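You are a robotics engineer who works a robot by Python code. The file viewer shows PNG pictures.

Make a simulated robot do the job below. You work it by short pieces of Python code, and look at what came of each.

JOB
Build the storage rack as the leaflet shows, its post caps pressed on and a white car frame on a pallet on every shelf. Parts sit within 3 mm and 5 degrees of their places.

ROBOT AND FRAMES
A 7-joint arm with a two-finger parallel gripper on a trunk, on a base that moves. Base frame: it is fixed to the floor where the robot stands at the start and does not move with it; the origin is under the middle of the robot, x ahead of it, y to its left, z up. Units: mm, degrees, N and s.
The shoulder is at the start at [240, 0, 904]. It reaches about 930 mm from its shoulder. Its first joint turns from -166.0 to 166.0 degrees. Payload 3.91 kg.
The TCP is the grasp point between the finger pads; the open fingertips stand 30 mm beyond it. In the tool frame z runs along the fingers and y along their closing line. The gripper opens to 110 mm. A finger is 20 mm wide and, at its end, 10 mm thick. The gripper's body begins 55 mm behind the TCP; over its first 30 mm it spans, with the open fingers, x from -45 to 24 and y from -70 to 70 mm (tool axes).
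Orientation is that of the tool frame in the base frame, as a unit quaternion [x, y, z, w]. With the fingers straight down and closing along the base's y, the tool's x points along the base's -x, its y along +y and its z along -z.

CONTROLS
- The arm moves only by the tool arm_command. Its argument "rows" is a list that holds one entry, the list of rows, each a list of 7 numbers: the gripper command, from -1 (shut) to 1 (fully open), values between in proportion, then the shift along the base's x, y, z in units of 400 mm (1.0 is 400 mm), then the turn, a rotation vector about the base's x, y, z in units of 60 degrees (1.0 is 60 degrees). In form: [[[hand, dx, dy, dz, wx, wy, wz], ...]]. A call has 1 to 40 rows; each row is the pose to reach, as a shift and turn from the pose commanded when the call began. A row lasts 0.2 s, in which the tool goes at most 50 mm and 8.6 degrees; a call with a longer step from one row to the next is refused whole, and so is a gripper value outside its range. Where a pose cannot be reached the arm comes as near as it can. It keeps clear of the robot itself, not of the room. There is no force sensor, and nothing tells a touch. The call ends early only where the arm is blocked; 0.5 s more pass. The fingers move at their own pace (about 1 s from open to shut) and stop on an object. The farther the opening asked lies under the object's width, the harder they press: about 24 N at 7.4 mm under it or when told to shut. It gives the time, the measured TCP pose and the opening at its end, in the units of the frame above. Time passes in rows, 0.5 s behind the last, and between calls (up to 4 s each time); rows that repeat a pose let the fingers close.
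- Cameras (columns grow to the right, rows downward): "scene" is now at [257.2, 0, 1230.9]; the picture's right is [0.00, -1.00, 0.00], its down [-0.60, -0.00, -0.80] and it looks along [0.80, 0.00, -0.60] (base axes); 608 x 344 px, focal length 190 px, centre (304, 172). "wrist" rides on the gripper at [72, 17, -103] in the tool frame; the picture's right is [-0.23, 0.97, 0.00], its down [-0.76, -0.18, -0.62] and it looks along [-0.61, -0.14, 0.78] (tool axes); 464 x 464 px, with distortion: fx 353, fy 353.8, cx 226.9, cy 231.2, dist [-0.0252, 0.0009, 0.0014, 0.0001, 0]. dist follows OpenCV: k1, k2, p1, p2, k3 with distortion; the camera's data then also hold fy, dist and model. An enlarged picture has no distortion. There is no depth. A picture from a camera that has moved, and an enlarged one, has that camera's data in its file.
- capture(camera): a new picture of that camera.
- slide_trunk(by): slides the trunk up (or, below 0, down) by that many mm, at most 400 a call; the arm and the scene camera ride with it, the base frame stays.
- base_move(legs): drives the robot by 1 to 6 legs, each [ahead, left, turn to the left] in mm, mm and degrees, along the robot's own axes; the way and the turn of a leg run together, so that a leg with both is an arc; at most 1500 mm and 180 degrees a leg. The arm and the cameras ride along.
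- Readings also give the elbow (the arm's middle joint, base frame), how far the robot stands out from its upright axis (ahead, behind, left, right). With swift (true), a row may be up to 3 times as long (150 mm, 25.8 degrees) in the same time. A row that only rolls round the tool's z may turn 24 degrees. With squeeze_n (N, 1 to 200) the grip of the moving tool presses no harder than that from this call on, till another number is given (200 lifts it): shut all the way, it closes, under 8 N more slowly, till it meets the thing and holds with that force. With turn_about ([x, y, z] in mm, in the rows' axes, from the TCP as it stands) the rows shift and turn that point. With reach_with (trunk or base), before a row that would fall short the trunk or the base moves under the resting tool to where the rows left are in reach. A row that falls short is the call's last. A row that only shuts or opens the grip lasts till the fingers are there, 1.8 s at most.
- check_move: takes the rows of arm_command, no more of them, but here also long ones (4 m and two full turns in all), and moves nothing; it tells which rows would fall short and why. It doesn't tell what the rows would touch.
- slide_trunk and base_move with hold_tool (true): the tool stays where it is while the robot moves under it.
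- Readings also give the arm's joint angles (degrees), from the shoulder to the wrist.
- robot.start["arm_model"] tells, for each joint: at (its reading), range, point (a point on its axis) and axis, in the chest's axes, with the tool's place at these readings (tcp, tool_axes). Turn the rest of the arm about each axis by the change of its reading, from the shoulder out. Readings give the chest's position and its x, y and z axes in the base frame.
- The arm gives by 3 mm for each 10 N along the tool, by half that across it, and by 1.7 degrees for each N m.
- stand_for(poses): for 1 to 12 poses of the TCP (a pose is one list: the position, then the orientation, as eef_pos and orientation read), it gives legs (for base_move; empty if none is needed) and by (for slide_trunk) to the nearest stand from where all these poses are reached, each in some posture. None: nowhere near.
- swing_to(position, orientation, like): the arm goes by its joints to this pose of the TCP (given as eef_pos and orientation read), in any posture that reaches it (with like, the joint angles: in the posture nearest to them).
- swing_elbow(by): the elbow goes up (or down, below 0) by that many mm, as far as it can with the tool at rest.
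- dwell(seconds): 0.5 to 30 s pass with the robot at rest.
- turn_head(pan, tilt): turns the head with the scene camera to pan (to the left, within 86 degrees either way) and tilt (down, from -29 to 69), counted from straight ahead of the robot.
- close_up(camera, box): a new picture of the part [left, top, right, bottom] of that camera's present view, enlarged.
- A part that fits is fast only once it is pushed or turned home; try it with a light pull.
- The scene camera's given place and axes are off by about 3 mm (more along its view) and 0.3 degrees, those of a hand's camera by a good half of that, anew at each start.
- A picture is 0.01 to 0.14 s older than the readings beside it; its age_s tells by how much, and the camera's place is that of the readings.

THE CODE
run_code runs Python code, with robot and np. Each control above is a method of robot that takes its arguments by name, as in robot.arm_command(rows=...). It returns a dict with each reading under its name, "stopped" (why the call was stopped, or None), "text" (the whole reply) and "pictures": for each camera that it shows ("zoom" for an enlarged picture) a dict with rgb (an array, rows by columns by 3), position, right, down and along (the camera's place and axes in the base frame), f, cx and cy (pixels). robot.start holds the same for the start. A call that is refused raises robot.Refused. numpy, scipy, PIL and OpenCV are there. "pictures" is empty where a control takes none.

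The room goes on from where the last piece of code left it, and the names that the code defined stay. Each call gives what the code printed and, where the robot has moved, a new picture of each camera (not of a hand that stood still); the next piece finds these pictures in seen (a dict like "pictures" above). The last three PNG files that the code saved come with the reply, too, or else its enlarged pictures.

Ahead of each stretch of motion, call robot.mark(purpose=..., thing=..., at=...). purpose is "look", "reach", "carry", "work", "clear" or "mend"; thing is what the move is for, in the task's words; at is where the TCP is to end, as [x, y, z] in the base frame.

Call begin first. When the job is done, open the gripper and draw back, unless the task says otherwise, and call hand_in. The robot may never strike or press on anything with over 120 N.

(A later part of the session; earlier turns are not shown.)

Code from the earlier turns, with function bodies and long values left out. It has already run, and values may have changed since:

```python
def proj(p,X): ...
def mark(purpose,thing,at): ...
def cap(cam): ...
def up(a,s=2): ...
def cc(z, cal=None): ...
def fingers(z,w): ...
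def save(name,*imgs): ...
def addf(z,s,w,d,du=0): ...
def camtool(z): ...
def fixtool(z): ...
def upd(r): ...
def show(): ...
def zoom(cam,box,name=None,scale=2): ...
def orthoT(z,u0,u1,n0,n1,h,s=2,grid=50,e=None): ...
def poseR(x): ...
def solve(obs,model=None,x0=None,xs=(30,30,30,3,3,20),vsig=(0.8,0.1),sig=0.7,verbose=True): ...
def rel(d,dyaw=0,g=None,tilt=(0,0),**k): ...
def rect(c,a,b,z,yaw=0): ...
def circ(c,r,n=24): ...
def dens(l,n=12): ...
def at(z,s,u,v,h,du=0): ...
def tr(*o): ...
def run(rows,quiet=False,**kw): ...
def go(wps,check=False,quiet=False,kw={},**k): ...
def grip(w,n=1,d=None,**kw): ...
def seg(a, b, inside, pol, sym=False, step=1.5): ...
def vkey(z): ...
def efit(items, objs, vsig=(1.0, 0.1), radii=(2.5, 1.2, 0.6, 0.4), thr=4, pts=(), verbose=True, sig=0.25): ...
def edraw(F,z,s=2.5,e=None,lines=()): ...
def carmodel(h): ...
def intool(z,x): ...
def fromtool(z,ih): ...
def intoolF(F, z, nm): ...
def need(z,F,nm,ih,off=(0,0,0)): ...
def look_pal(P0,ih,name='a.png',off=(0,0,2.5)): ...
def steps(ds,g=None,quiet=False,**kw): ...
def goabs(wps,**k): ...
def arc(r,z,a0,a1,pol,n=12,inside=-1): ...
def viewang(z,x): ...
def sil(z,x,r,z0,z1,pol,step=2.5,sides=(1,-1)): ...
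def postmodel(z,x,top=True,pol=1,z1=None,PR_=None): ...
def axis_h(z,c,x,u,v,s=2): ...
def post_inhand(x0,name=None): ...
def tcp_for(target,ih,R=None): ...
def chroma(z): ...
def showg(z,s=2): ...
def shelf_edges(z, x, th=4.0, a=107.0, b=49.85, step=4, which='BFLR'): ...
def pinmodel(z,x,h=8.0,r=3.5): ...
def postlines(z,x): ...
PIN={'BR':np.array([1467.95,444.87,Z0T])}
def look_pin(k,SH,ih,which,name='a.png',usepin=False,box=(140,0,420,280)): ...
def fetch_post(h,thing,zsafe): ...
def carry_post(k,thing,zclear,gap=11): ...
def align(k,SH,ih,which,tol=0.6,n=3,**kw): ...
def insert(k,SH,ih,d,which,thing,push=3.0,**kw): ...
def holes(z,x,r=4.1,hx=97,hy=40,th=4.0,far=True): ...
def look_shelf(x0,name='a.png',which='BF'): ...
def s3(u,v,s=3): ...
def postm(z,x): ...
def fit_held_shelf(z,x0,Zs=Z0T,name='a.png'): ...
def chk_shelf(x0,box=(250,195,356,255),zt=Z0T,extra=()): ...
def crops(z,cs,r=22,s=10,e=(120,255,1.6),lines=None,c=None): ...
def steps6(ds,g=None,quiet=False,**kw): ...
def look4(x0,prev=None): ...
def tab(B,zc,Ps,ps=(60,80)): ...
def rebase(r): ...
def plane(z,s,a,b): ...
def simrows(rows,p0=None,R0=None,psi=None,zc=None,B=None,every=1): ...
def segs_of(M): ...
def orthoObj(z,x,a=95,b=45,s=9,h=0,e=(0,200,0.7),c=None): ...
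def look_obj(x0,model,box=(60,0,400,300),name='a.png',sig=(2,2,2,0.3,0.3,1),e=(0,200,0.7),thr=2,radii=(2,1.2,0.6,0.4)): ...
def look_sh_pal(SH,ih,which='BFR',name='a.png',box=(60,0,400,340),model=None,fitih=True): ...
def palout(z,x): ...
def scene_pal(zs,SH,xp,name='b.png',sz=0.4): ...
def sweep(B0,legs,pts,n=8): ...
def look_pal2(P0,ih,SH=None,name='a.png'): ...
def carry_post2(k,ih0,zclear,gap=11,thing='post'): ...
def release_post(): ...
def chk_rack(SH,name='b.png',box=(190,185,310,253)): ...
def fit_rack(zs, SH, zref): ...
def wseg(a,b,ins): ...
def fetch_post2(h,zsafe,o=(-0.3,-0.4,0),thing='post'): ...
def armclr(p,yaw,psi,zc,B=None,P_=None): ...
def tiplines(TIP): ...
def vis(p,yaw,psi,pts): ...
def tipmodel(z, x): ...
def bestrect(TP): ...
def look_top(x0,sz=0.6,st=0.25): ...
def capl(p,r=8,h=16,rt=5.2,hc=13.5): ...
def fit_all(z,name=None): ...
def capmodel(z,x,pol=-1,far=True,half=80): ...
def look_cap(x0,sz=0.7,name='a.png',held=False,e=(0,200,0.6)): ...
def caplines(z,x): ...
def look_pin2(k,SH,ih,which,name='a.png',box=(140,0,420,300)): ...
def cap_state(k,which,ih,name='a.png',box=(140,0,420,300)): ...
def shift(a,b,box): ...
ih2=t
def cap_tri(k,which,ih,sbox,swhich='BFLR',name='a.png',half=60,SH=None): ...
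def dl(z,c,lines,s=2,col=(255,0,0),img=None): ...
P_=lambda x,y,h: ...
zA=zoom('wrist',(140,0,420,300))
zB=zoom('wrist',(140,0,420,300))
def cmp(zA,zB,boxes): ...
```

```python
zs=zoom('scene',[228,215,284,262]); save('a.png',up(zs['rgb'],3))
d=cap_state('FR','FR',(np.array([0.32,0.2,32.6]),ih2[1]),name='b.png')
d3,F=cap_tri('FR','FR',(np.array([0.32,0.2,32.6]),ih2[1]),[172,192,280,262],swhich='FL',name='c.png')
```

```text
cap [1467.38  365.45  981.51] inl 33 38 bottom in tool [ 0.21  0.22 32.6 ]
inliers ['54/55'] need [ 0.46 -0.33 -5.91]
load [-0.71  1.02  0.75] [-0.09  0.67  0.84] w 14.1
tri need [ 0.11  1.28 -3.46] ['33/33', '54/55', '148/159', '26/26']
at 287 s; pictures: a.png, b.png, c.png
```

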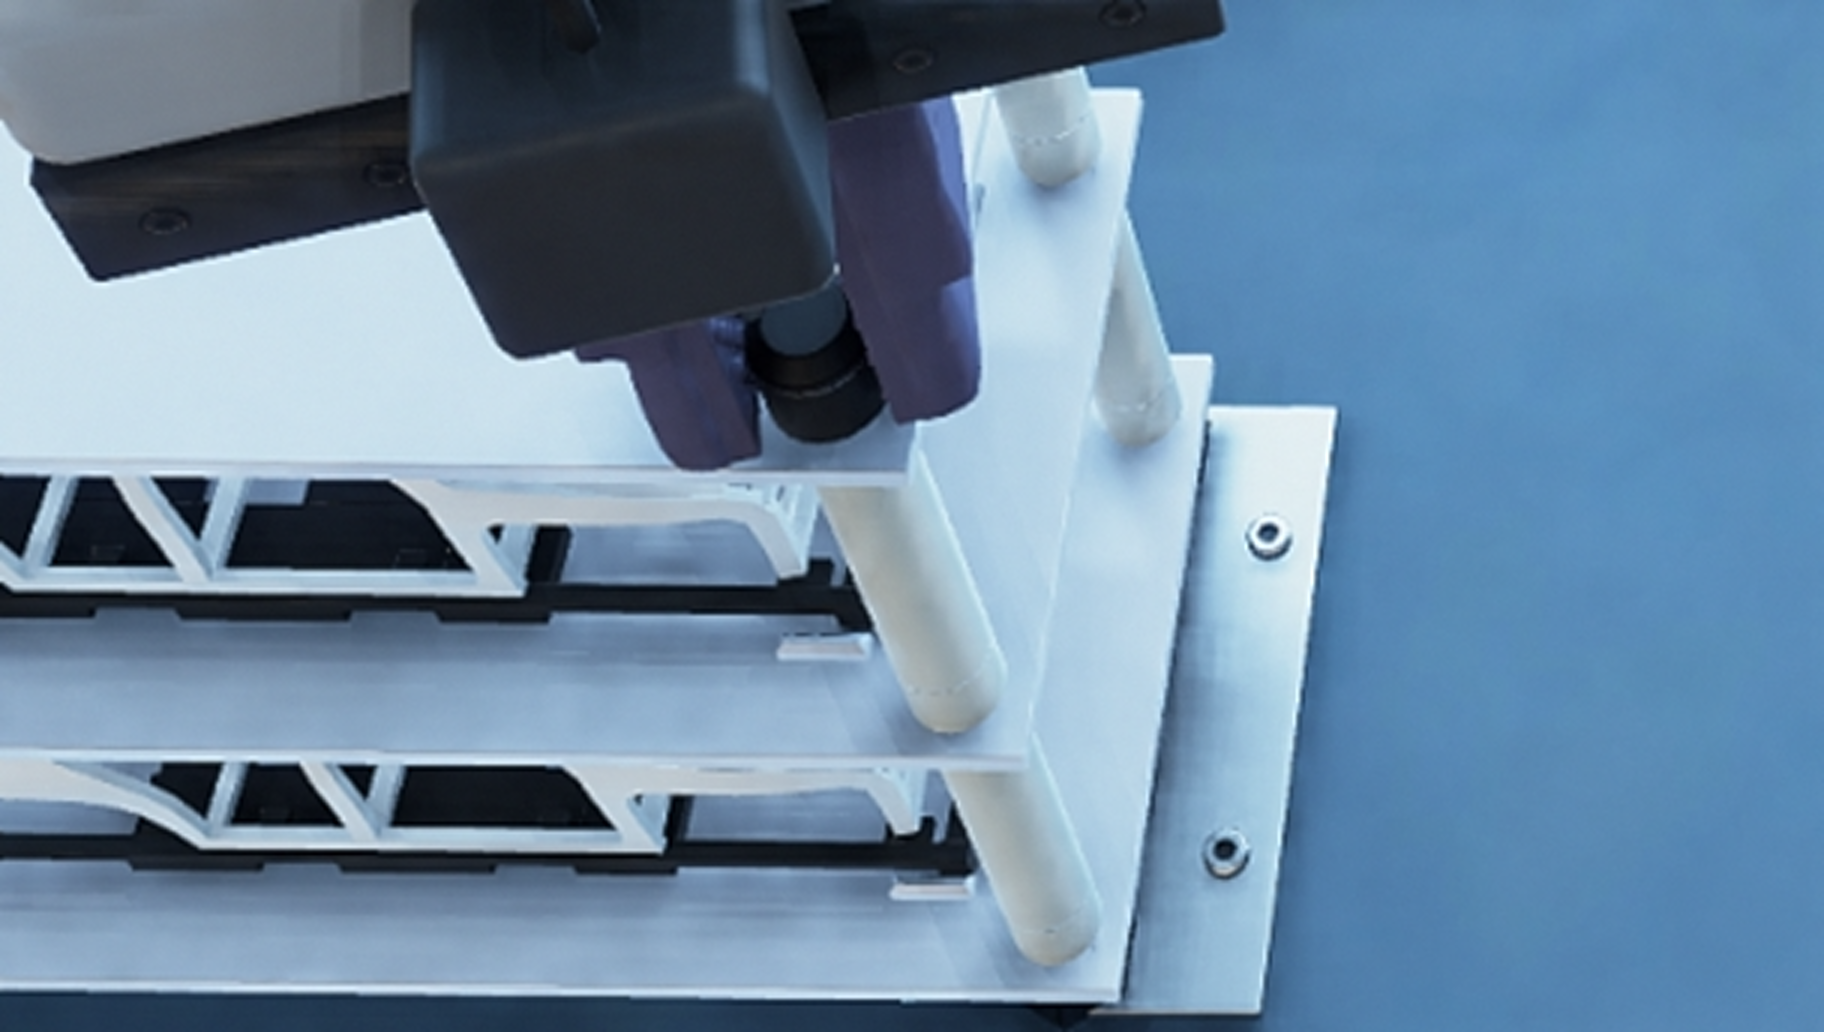

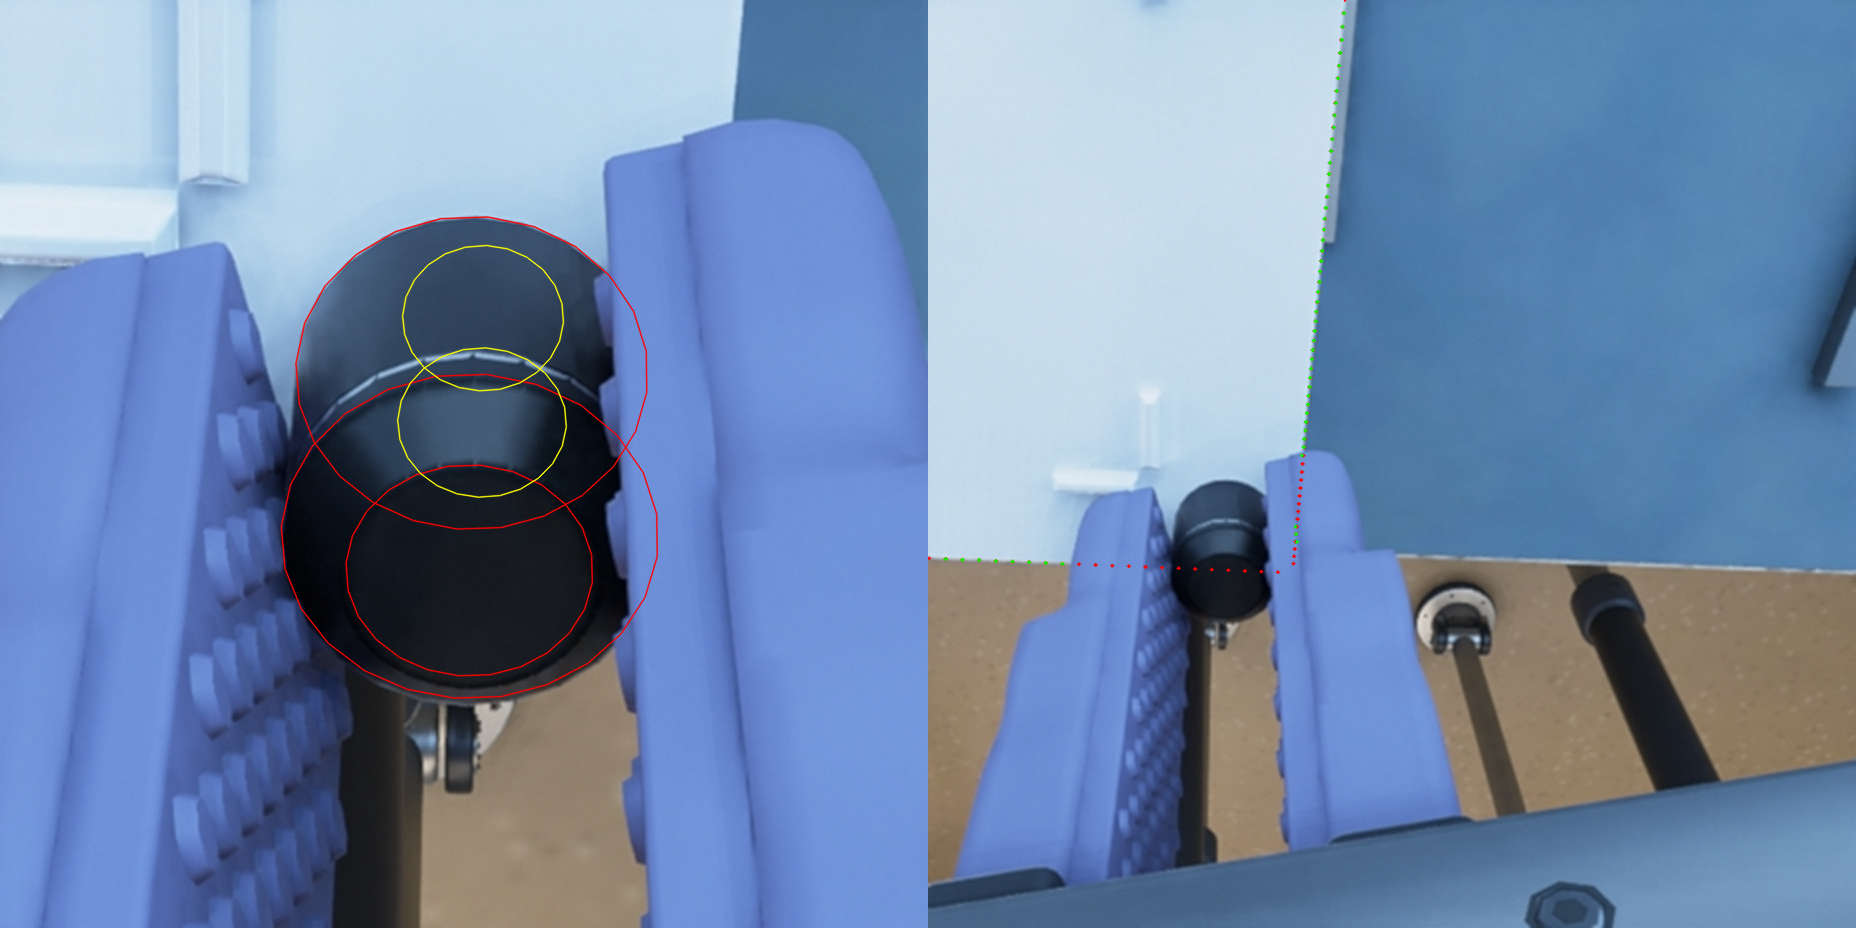

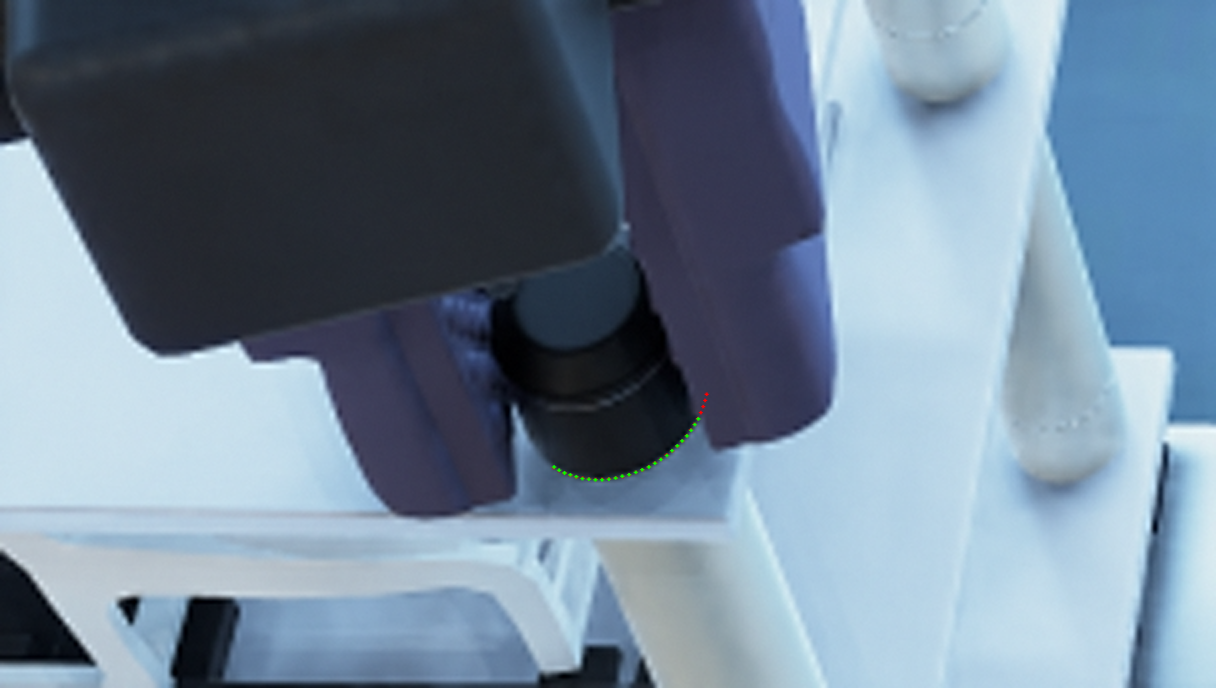

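```python
ih2=(np.array([0.21,0.22,32.6]),ih2[1])
mark('mend','post cap',(1467.5,365,1010))
r=steps([(0,0,5,0),(0,0,10,2),(0,0,11,10),(0,0,11,18),(0,0,11,26),(0,0,10.5,32),(0,0,10,35)])
d=cap_state('FR','FR',ih2)
d3,F=cap_tri('FR','FR',ih2,[172,192,280,262],swhich='FL',name='b.png')
```

```text
t 289.0 p [1466.48  364.08 1022.42] eef [1466.75  363.39 1024.1 ] yaw -39.96 zaxis deg [ 0.05 -0.12] w 14.1 | q [-104.  109.   75.  142.   66.   84.  -88.] elb [1273.   60. 1254.] chest z 1126.6 stopped None
   meas-cmd [-1.57 -0.11 -0.94] eef-cmd [-1.3  -0.8   0.74] rot [-0.14 -0.1   0.29]
cap [1466.46  364.26  989.82] inl 37 38 bottom in tool [ 0.19  0.16 32.6 ]
inliers ['68/70'] need [  0.66   0.68 -14.21]
load [-1.57 -0.11 -0.94] [-1.3  -0.8   0.74] w 14.1
tri need [  0.17   1.31 -13.02] ['37/38', '67/69', '145/156', '24/24']
at 289 s; pictures: scene, wrist, a.png, b.png
```

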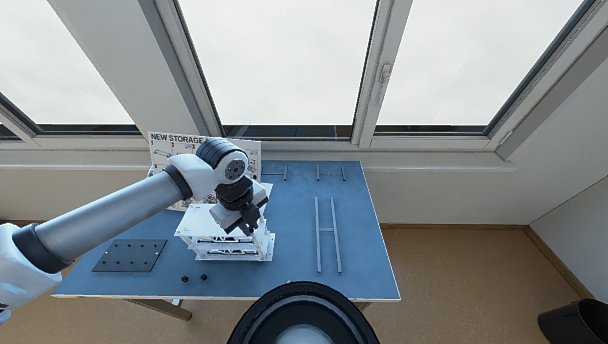

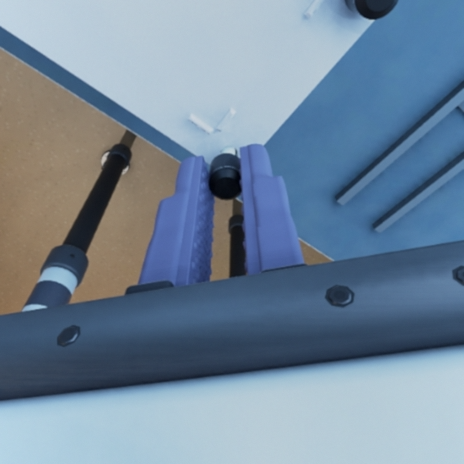

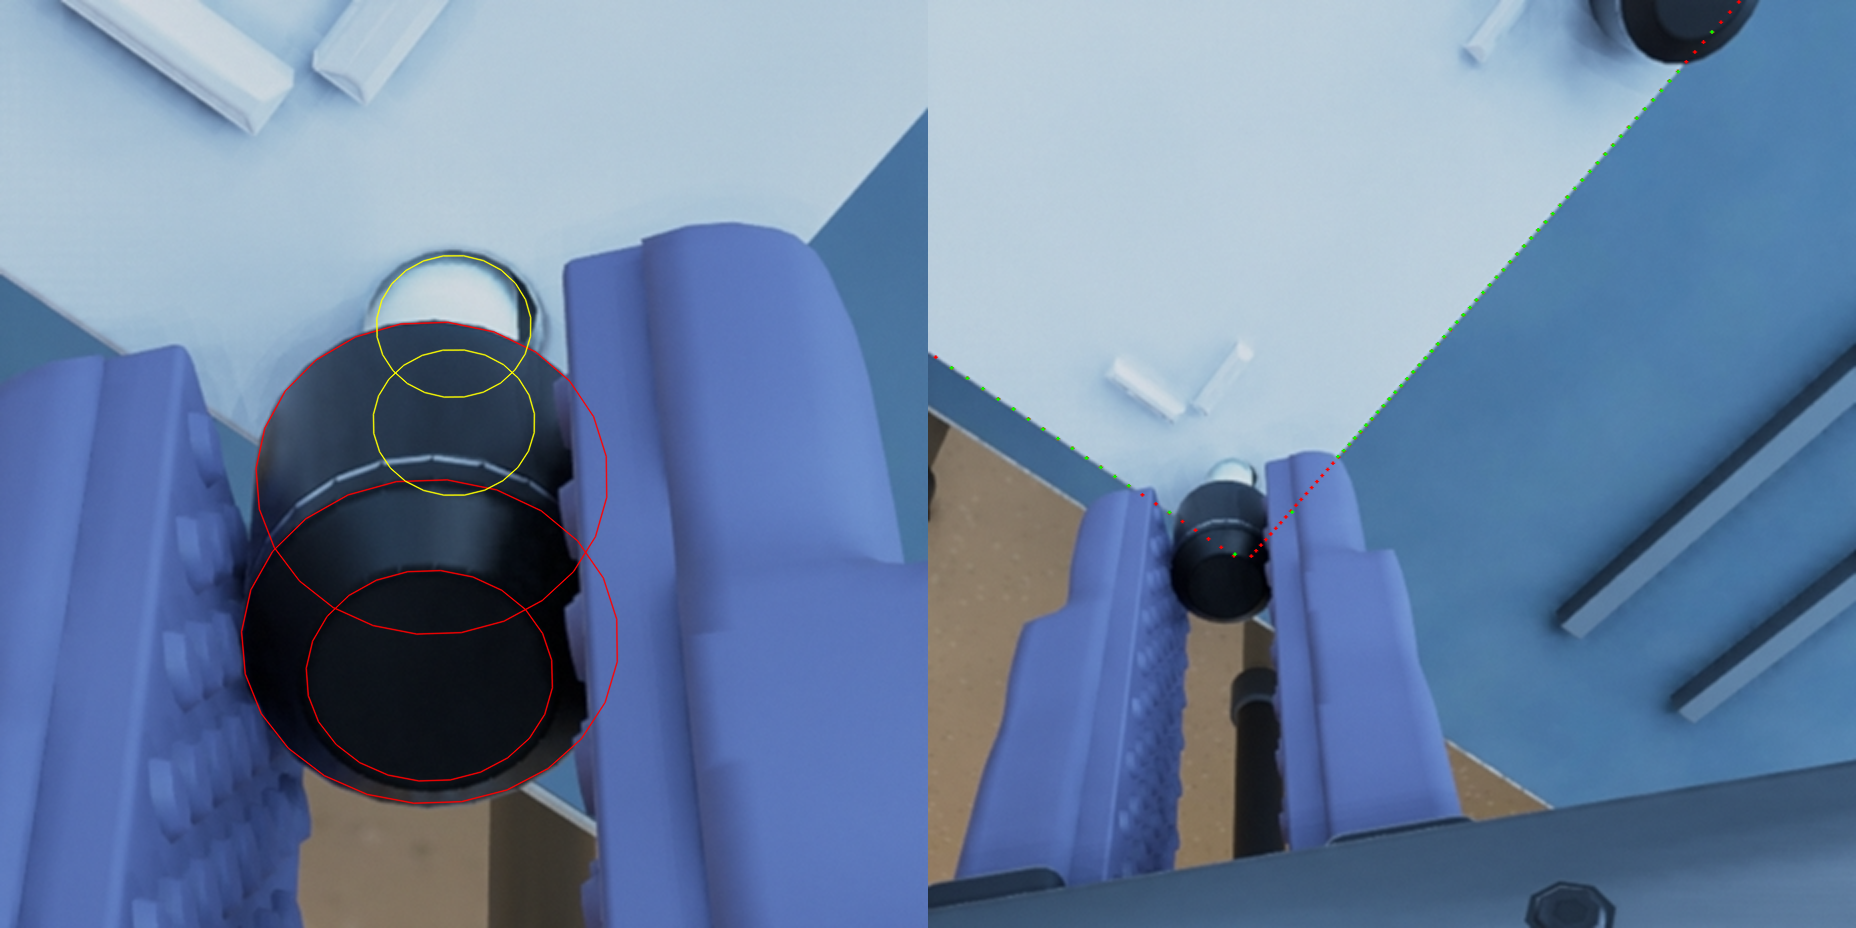

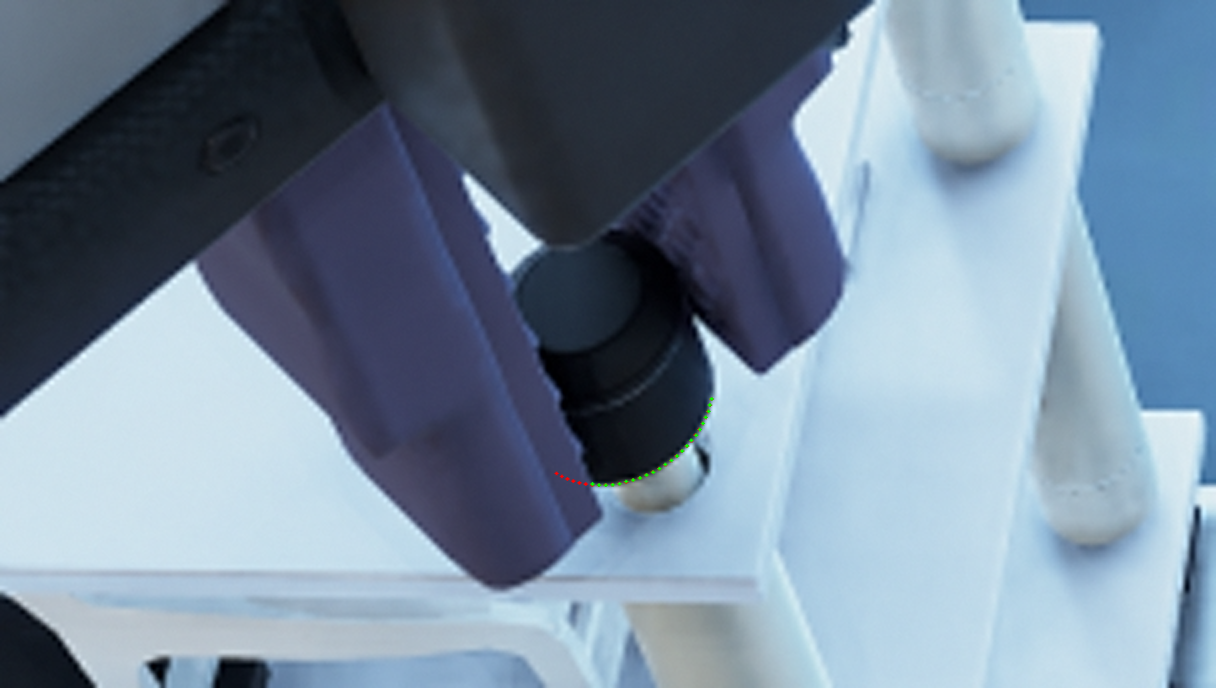

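```python
zc_,zw,zs,z2=[it[0] for it in F['_items']]
pin=PIN['FR']+[-0.25,-0.5,0]
c=proj(F['_cam'](zw),PIN['FR']+[0,0,4])[0]
cw=proj(cc(cap('wrist')),PIN['FR']+[0,0,4])[0]; zp=zoom('wrist',[cw[0]-25,cw[1]-25,cw[0]+25,cw[1]+25])
A=dl(zp,F['_cam'](zp),[circ(pin,3.5),circ(PIN['FR'],3.9)],col=(255,0,0))
B=dl(z2,F['_cam'](z2),[circ(pin,3.5)],s=4,col=(255,0,0))[700:1200,1000:1600]
save('a.png',A); save('b.png',up(B,2)); print(F['c'])
```

```text
[1466.79  364.54  988.17    0.      0.     -0.  ]
at 289 s; pictures: a.png, b.png
```

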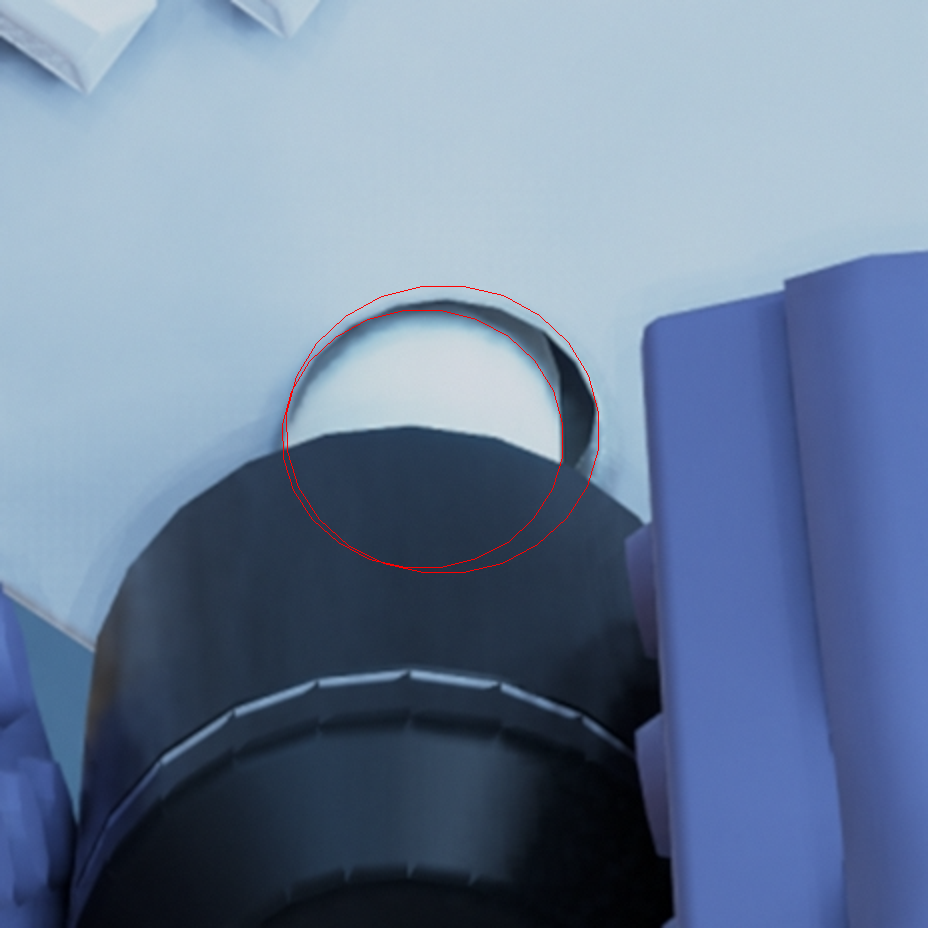

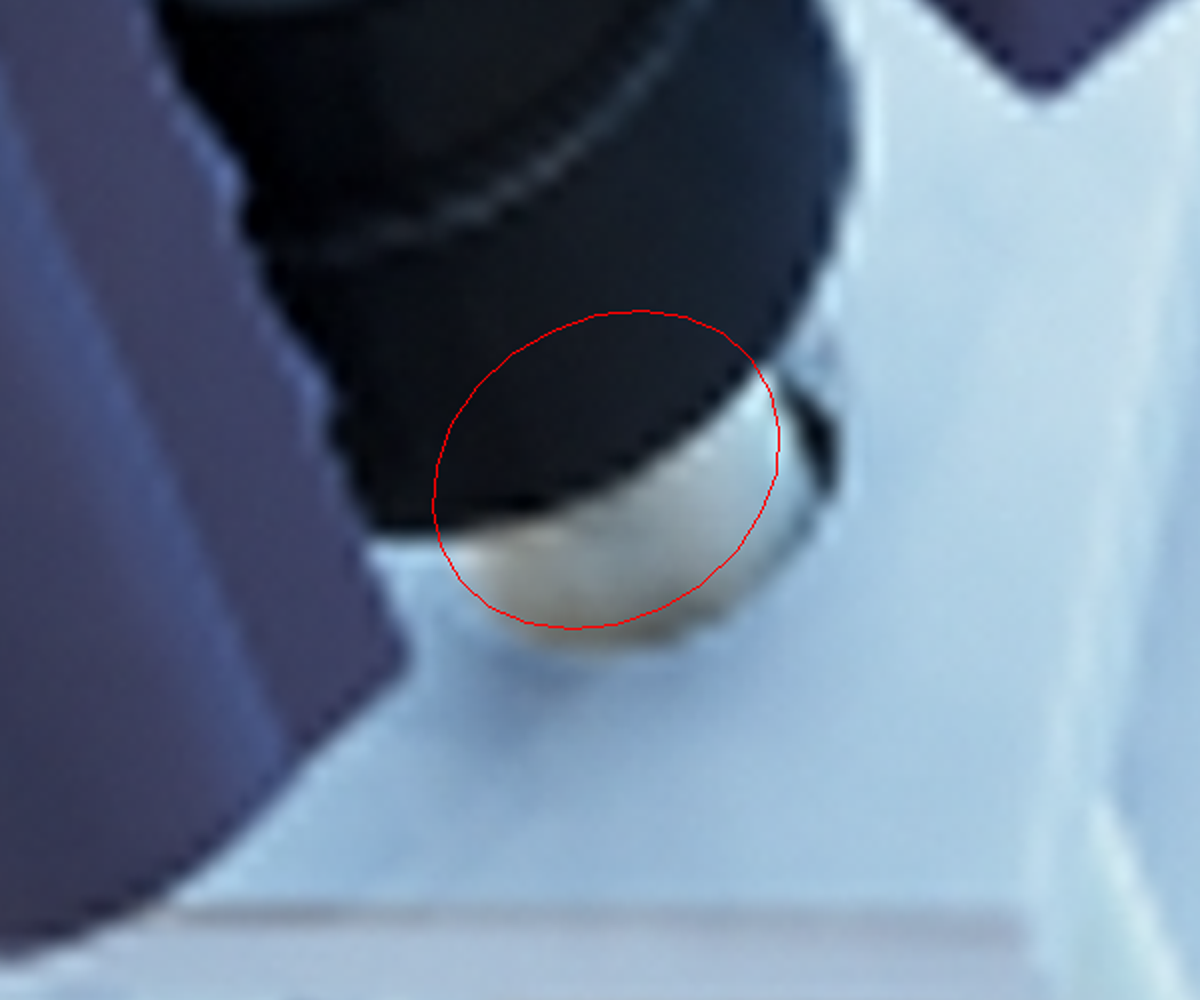

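```python
PIN['FR']=PIN['FR']+[0,-0.4,0]
mark('work','post cap',(1467,365,1010))
r=steps([(-0.1,1.1,-1.5),(-0.2,1.2,-6),(-0.2,1.3,-11),(-0.2,1.3,-16),(-0.2,1.3,-20.5),(-0.2,1.3,-20.5)])
d=cap_state('FR','FR',ih2)
d3,F=cap_tri('FR','FR',ih2,[172,192,280,262],swhich='FL',name='b.png')
```

```text
t 290.4 p [1467.55  366.31 1009.72] eef [1467.35  366.01 1012.2 ] yaw -39.88 zaxis deg [-0.12  0.04] w 14.7 | q [-104.  109.   78.  143.   69.   82.  -89.] elb [1270.   64. 1251.] chest z 1127.1 stopped None
   meas-cmd [-0.3   0.82  6.87] eef-cmd [-0.5   0.52  9.34] rot [0.01 0.07 0.37]
cap [1467.76  366.15  977.12] inl 35 38 bottom in tool [-0.33  0.04 32.6 ]
inliers ['58/60'] need [ 1.17 -1.23 -1.28]
load [-0.3   0.82  6.87] [-0.5   0.52  9.34] w 14.7
tri need [ 0.23 -0.04 -0.27] ['37/37', '59/60', '145/152', '23/23']
at 290 s; pictures: scene, wrist, a.png, b.png
```

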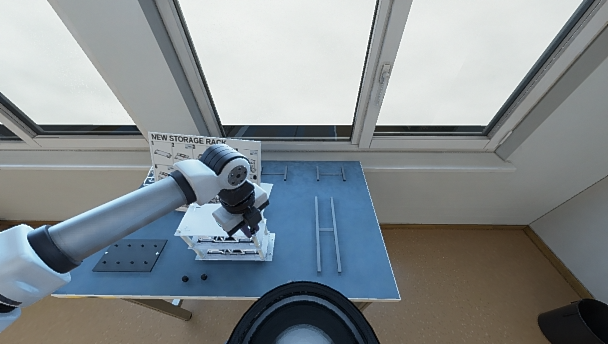

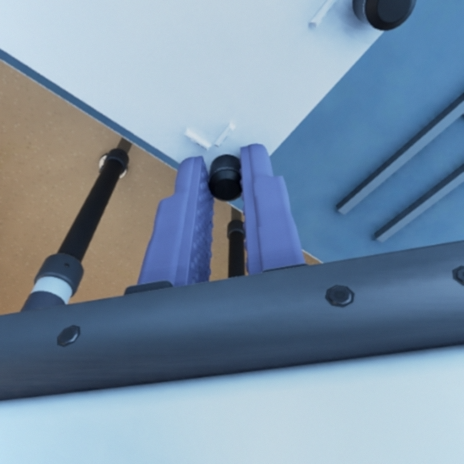

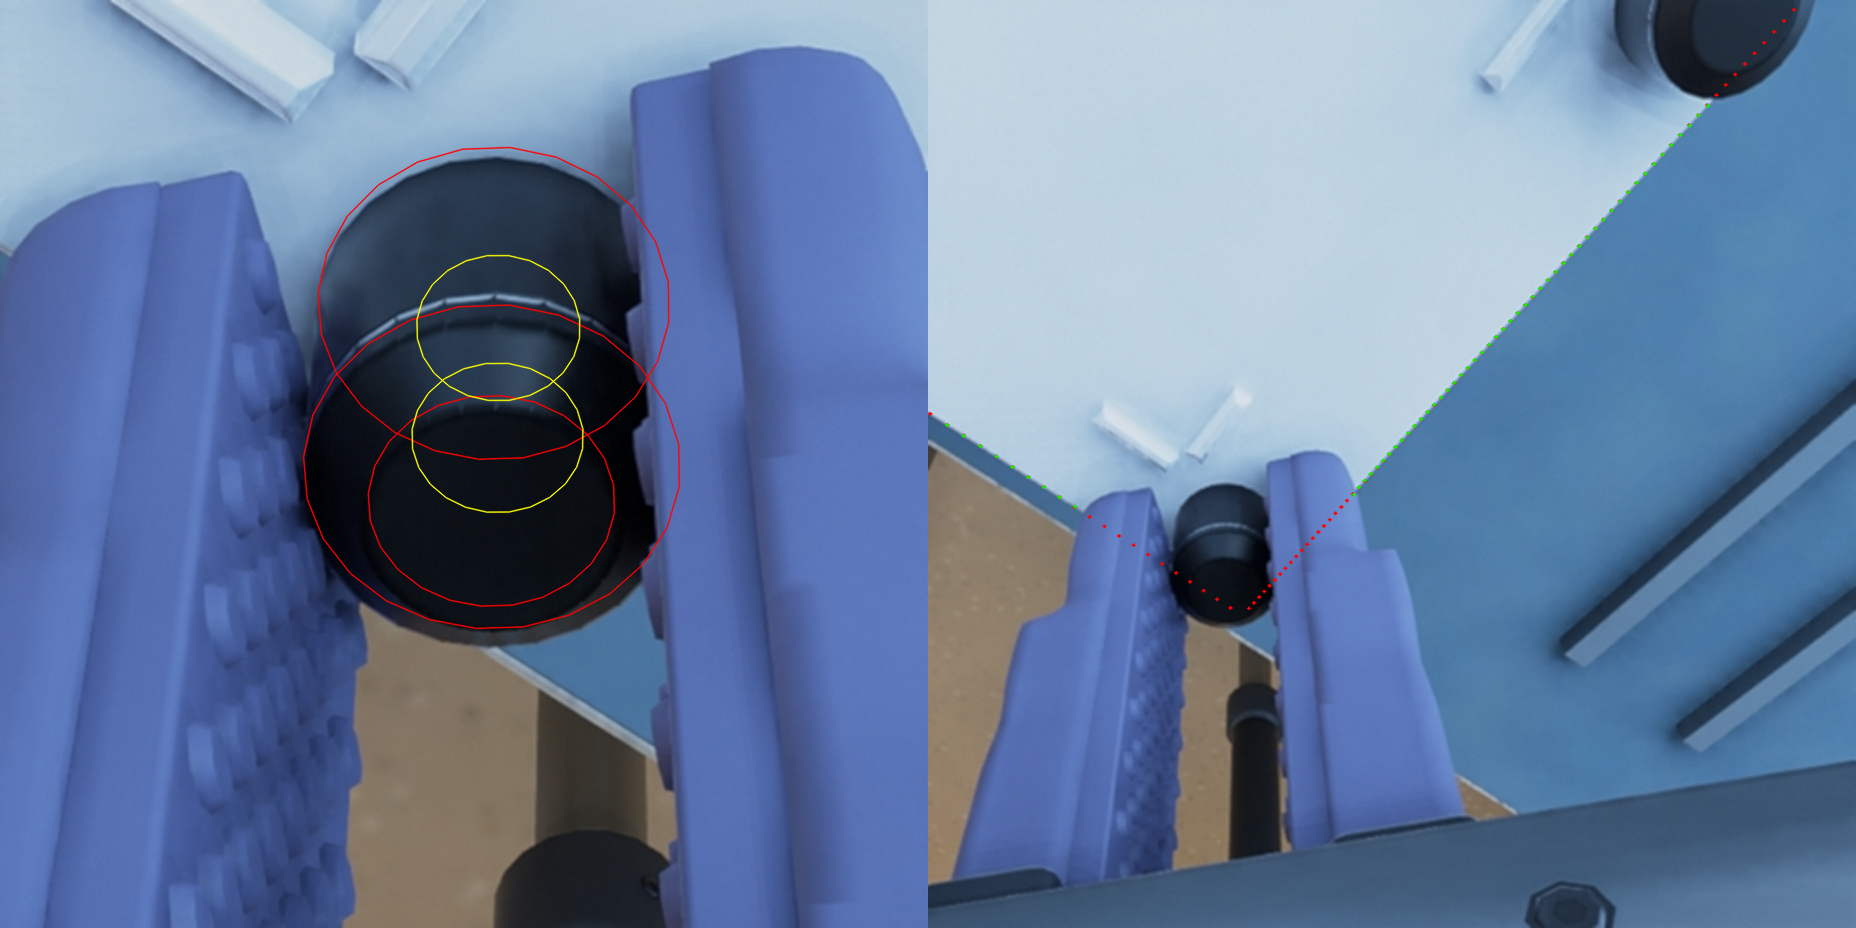

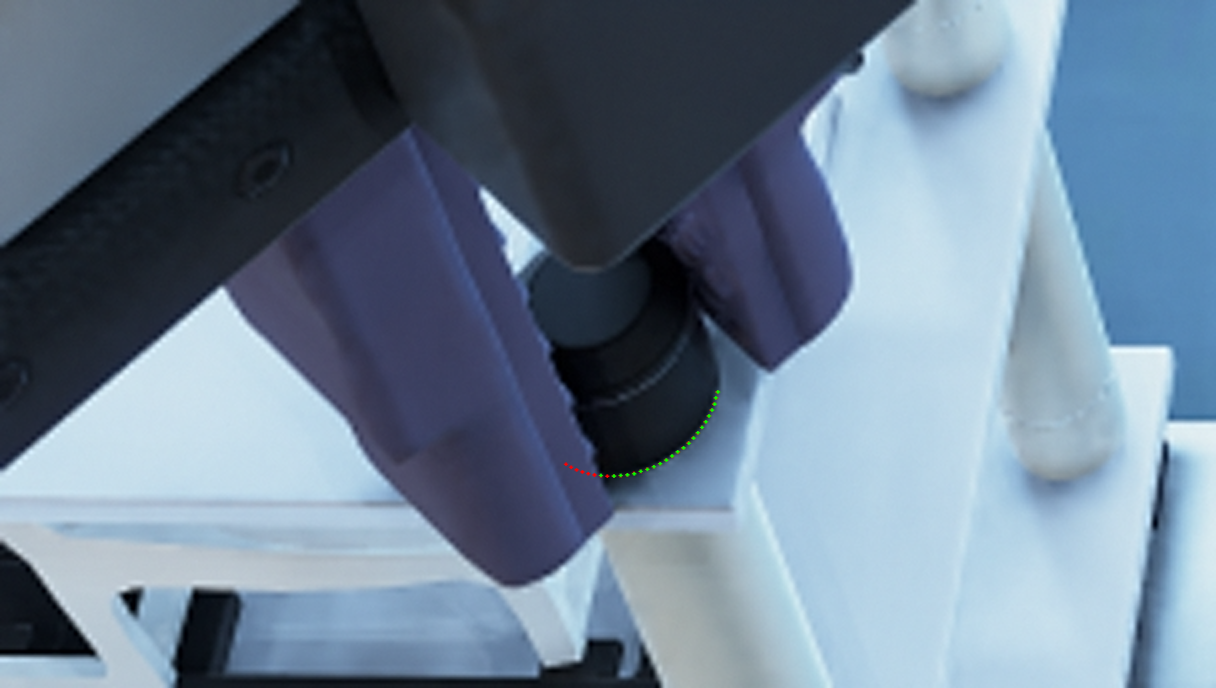

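```python
ih2=(np.array([0.2,0.15,31.6]),ih2[1])
zA=zoom('wrist',(140,0,420,300))
r=steps([(0,-0.2,5),(0,-0.4,9.8),(0,-0.4,9.8)])
zB=zoom('wrist',(140,0,420,300))
cmp(zA,zB,dict(locator=(160,380,335,475),cap=(255,470,335,620),H=(620,560,820,760)))
d3,F=cap_tri('FR','FR',ih2,[172,192,280,262],swhich='FL',name='b.png')
```

```text
t 291.4 p [1468.35  366.74 1012.49] eef [1466.25  364.37 1012.7 ] yaw -39.93 zaxis deg [ 0.06 -0.27] w 13.8 | q [-104.  109.   77.  142.   68.   83.  -88.] elb [1270.   64. 1253.] chest z 1127.1 stopped None
   meas-cmd [ 0.5   1.65 -0.16] eef-cmd [-1.6  -0.72  0.04] rot [-0.3  -0.11  0.32]
locator (array([ 1.28, -4.18], dtype=float32), 0.844)
cap (array([-0.15,  0.61], dtype=float32), 0.995)
H (array([ 1.  , -3.87], dtype=float32), 0.997)
tri need [ 0.42  0.15 -3.09] ['35/37', '59/60', '147/154', '24/24']
at 291 s; pictures: scene, wrist, a.png, b.png
```

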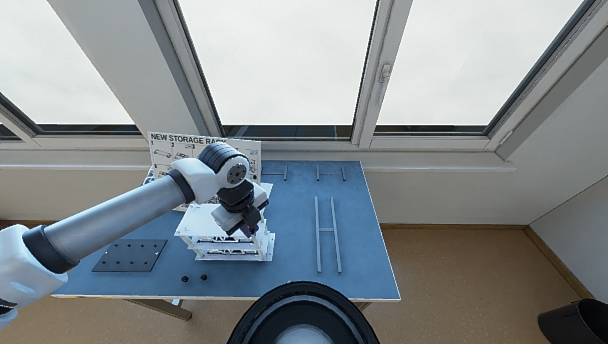

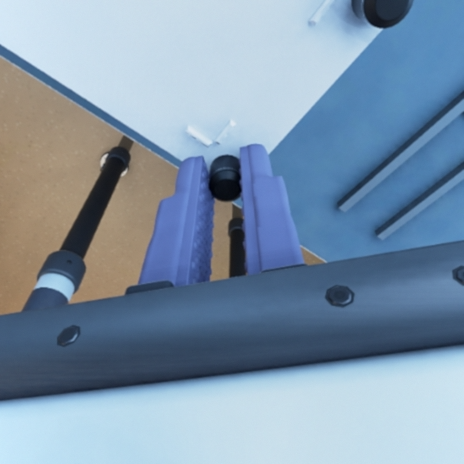

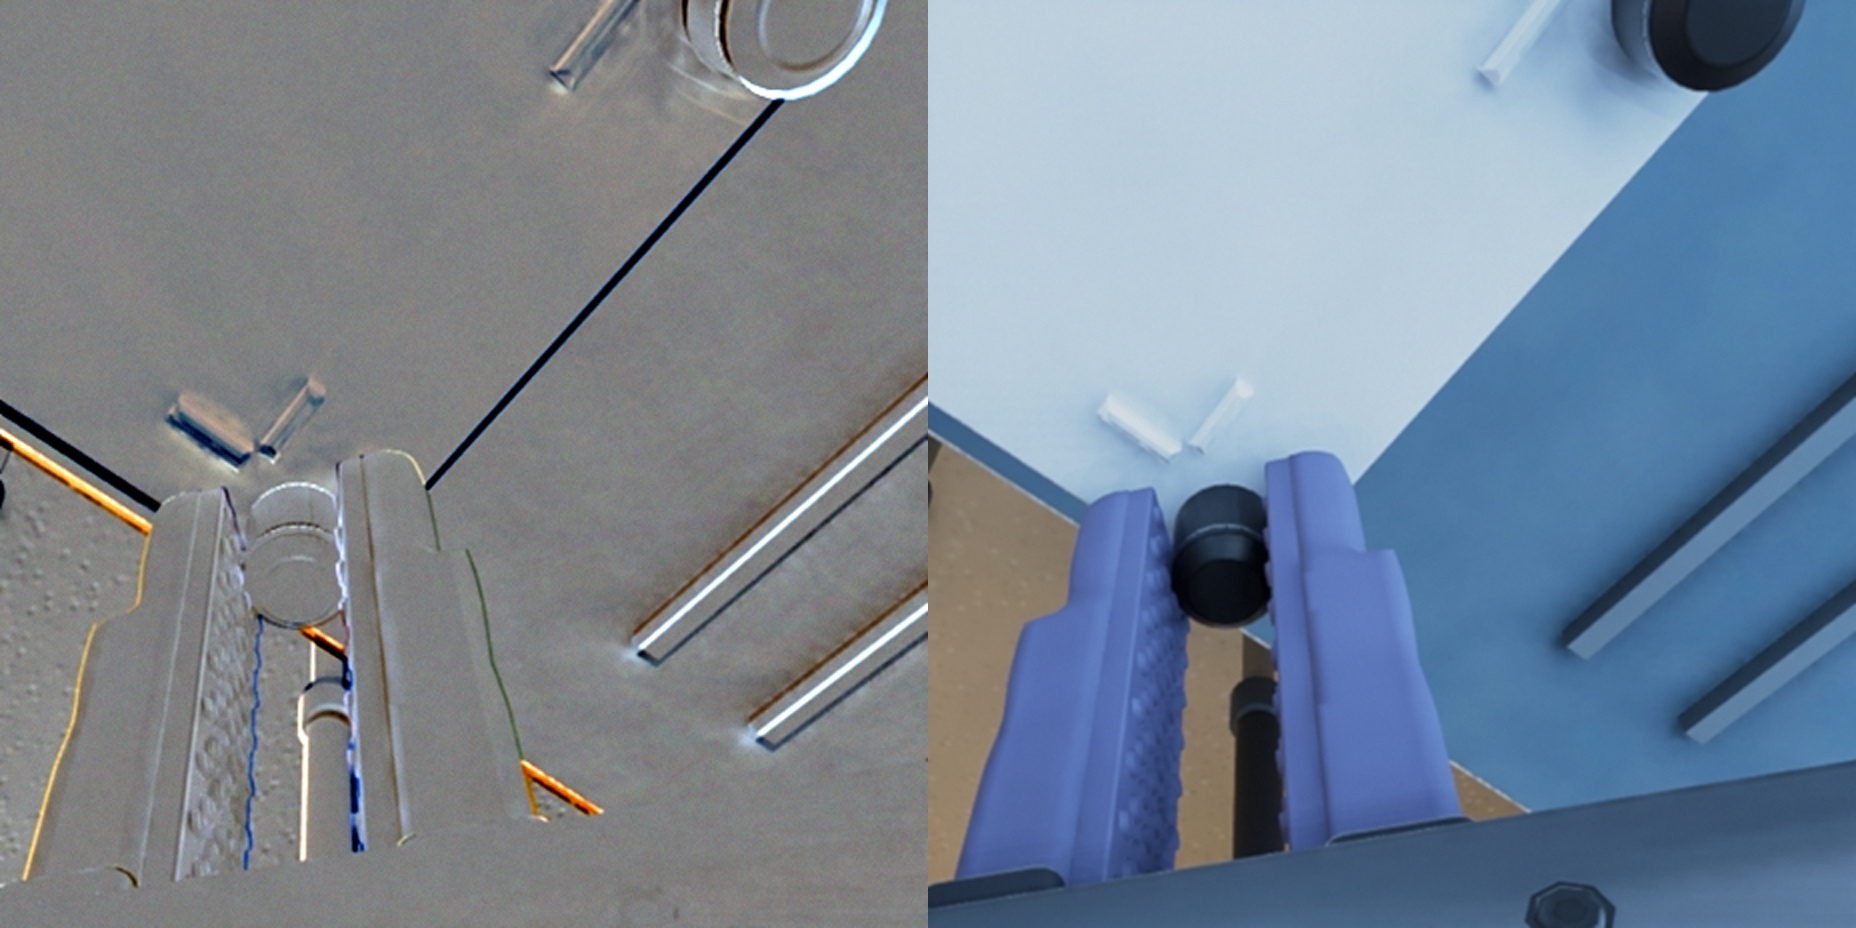

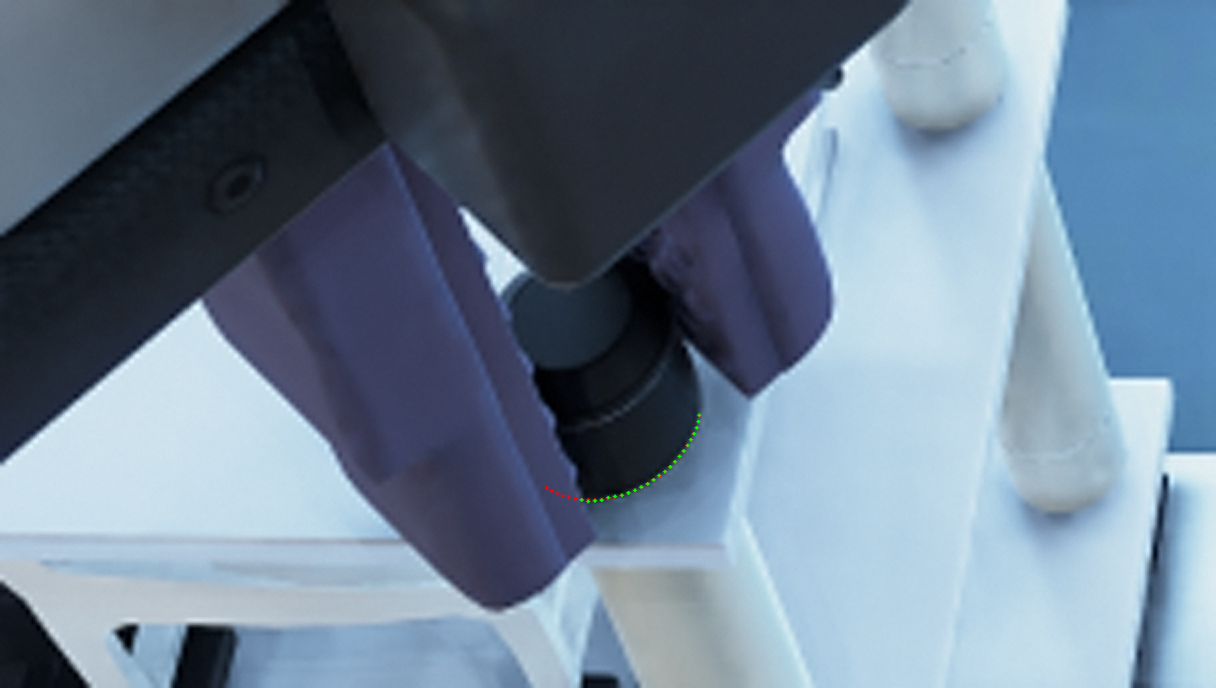

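```python
mark('mend','post cap',(1467,365.5,1010))
r=steps([(0.2,0.1,5),(0.3,0.1,9.3)])
d=cap_state('FR','FR',ih2)
d3,F=cap_tri('FR','FR',ih2,[172,192,280,262],swhich='FL',name='b.png')
```

```text
t 292.3 p [1466.67  366.4  1022.07] eef [1466.13  367.01 1021.9 ] yaw -39.92 zaxis deg [-0.04 -0.14] w 13.8 | q [-104.  109.   76.  142.   68.   84.  -88.] elb [1270.   65. 1251.] chest z 1130.1 stopped None
   meas-cmd [-1.48  1.21  0.12] eef-cmd [-2.02  1.82 -0.06] rot [-0.17 -0.01  0.33]
cap [1466.72  366.41  990.47] inl 34 38 bottom in tool [ 0.    0.11 31.6 ]
inliers ['64/64'] need [  1.4   -2.39 -14.34]
load [-1.48  1.21  0.12] [-2.02  1.82 -0.06] w 13.8
tri need [  0.36  -1.17 -12.18] ['35/37', '61/61', '143/150', '24/24']
at 292 s; pictures: scene, wrist, a.png, b.png
```

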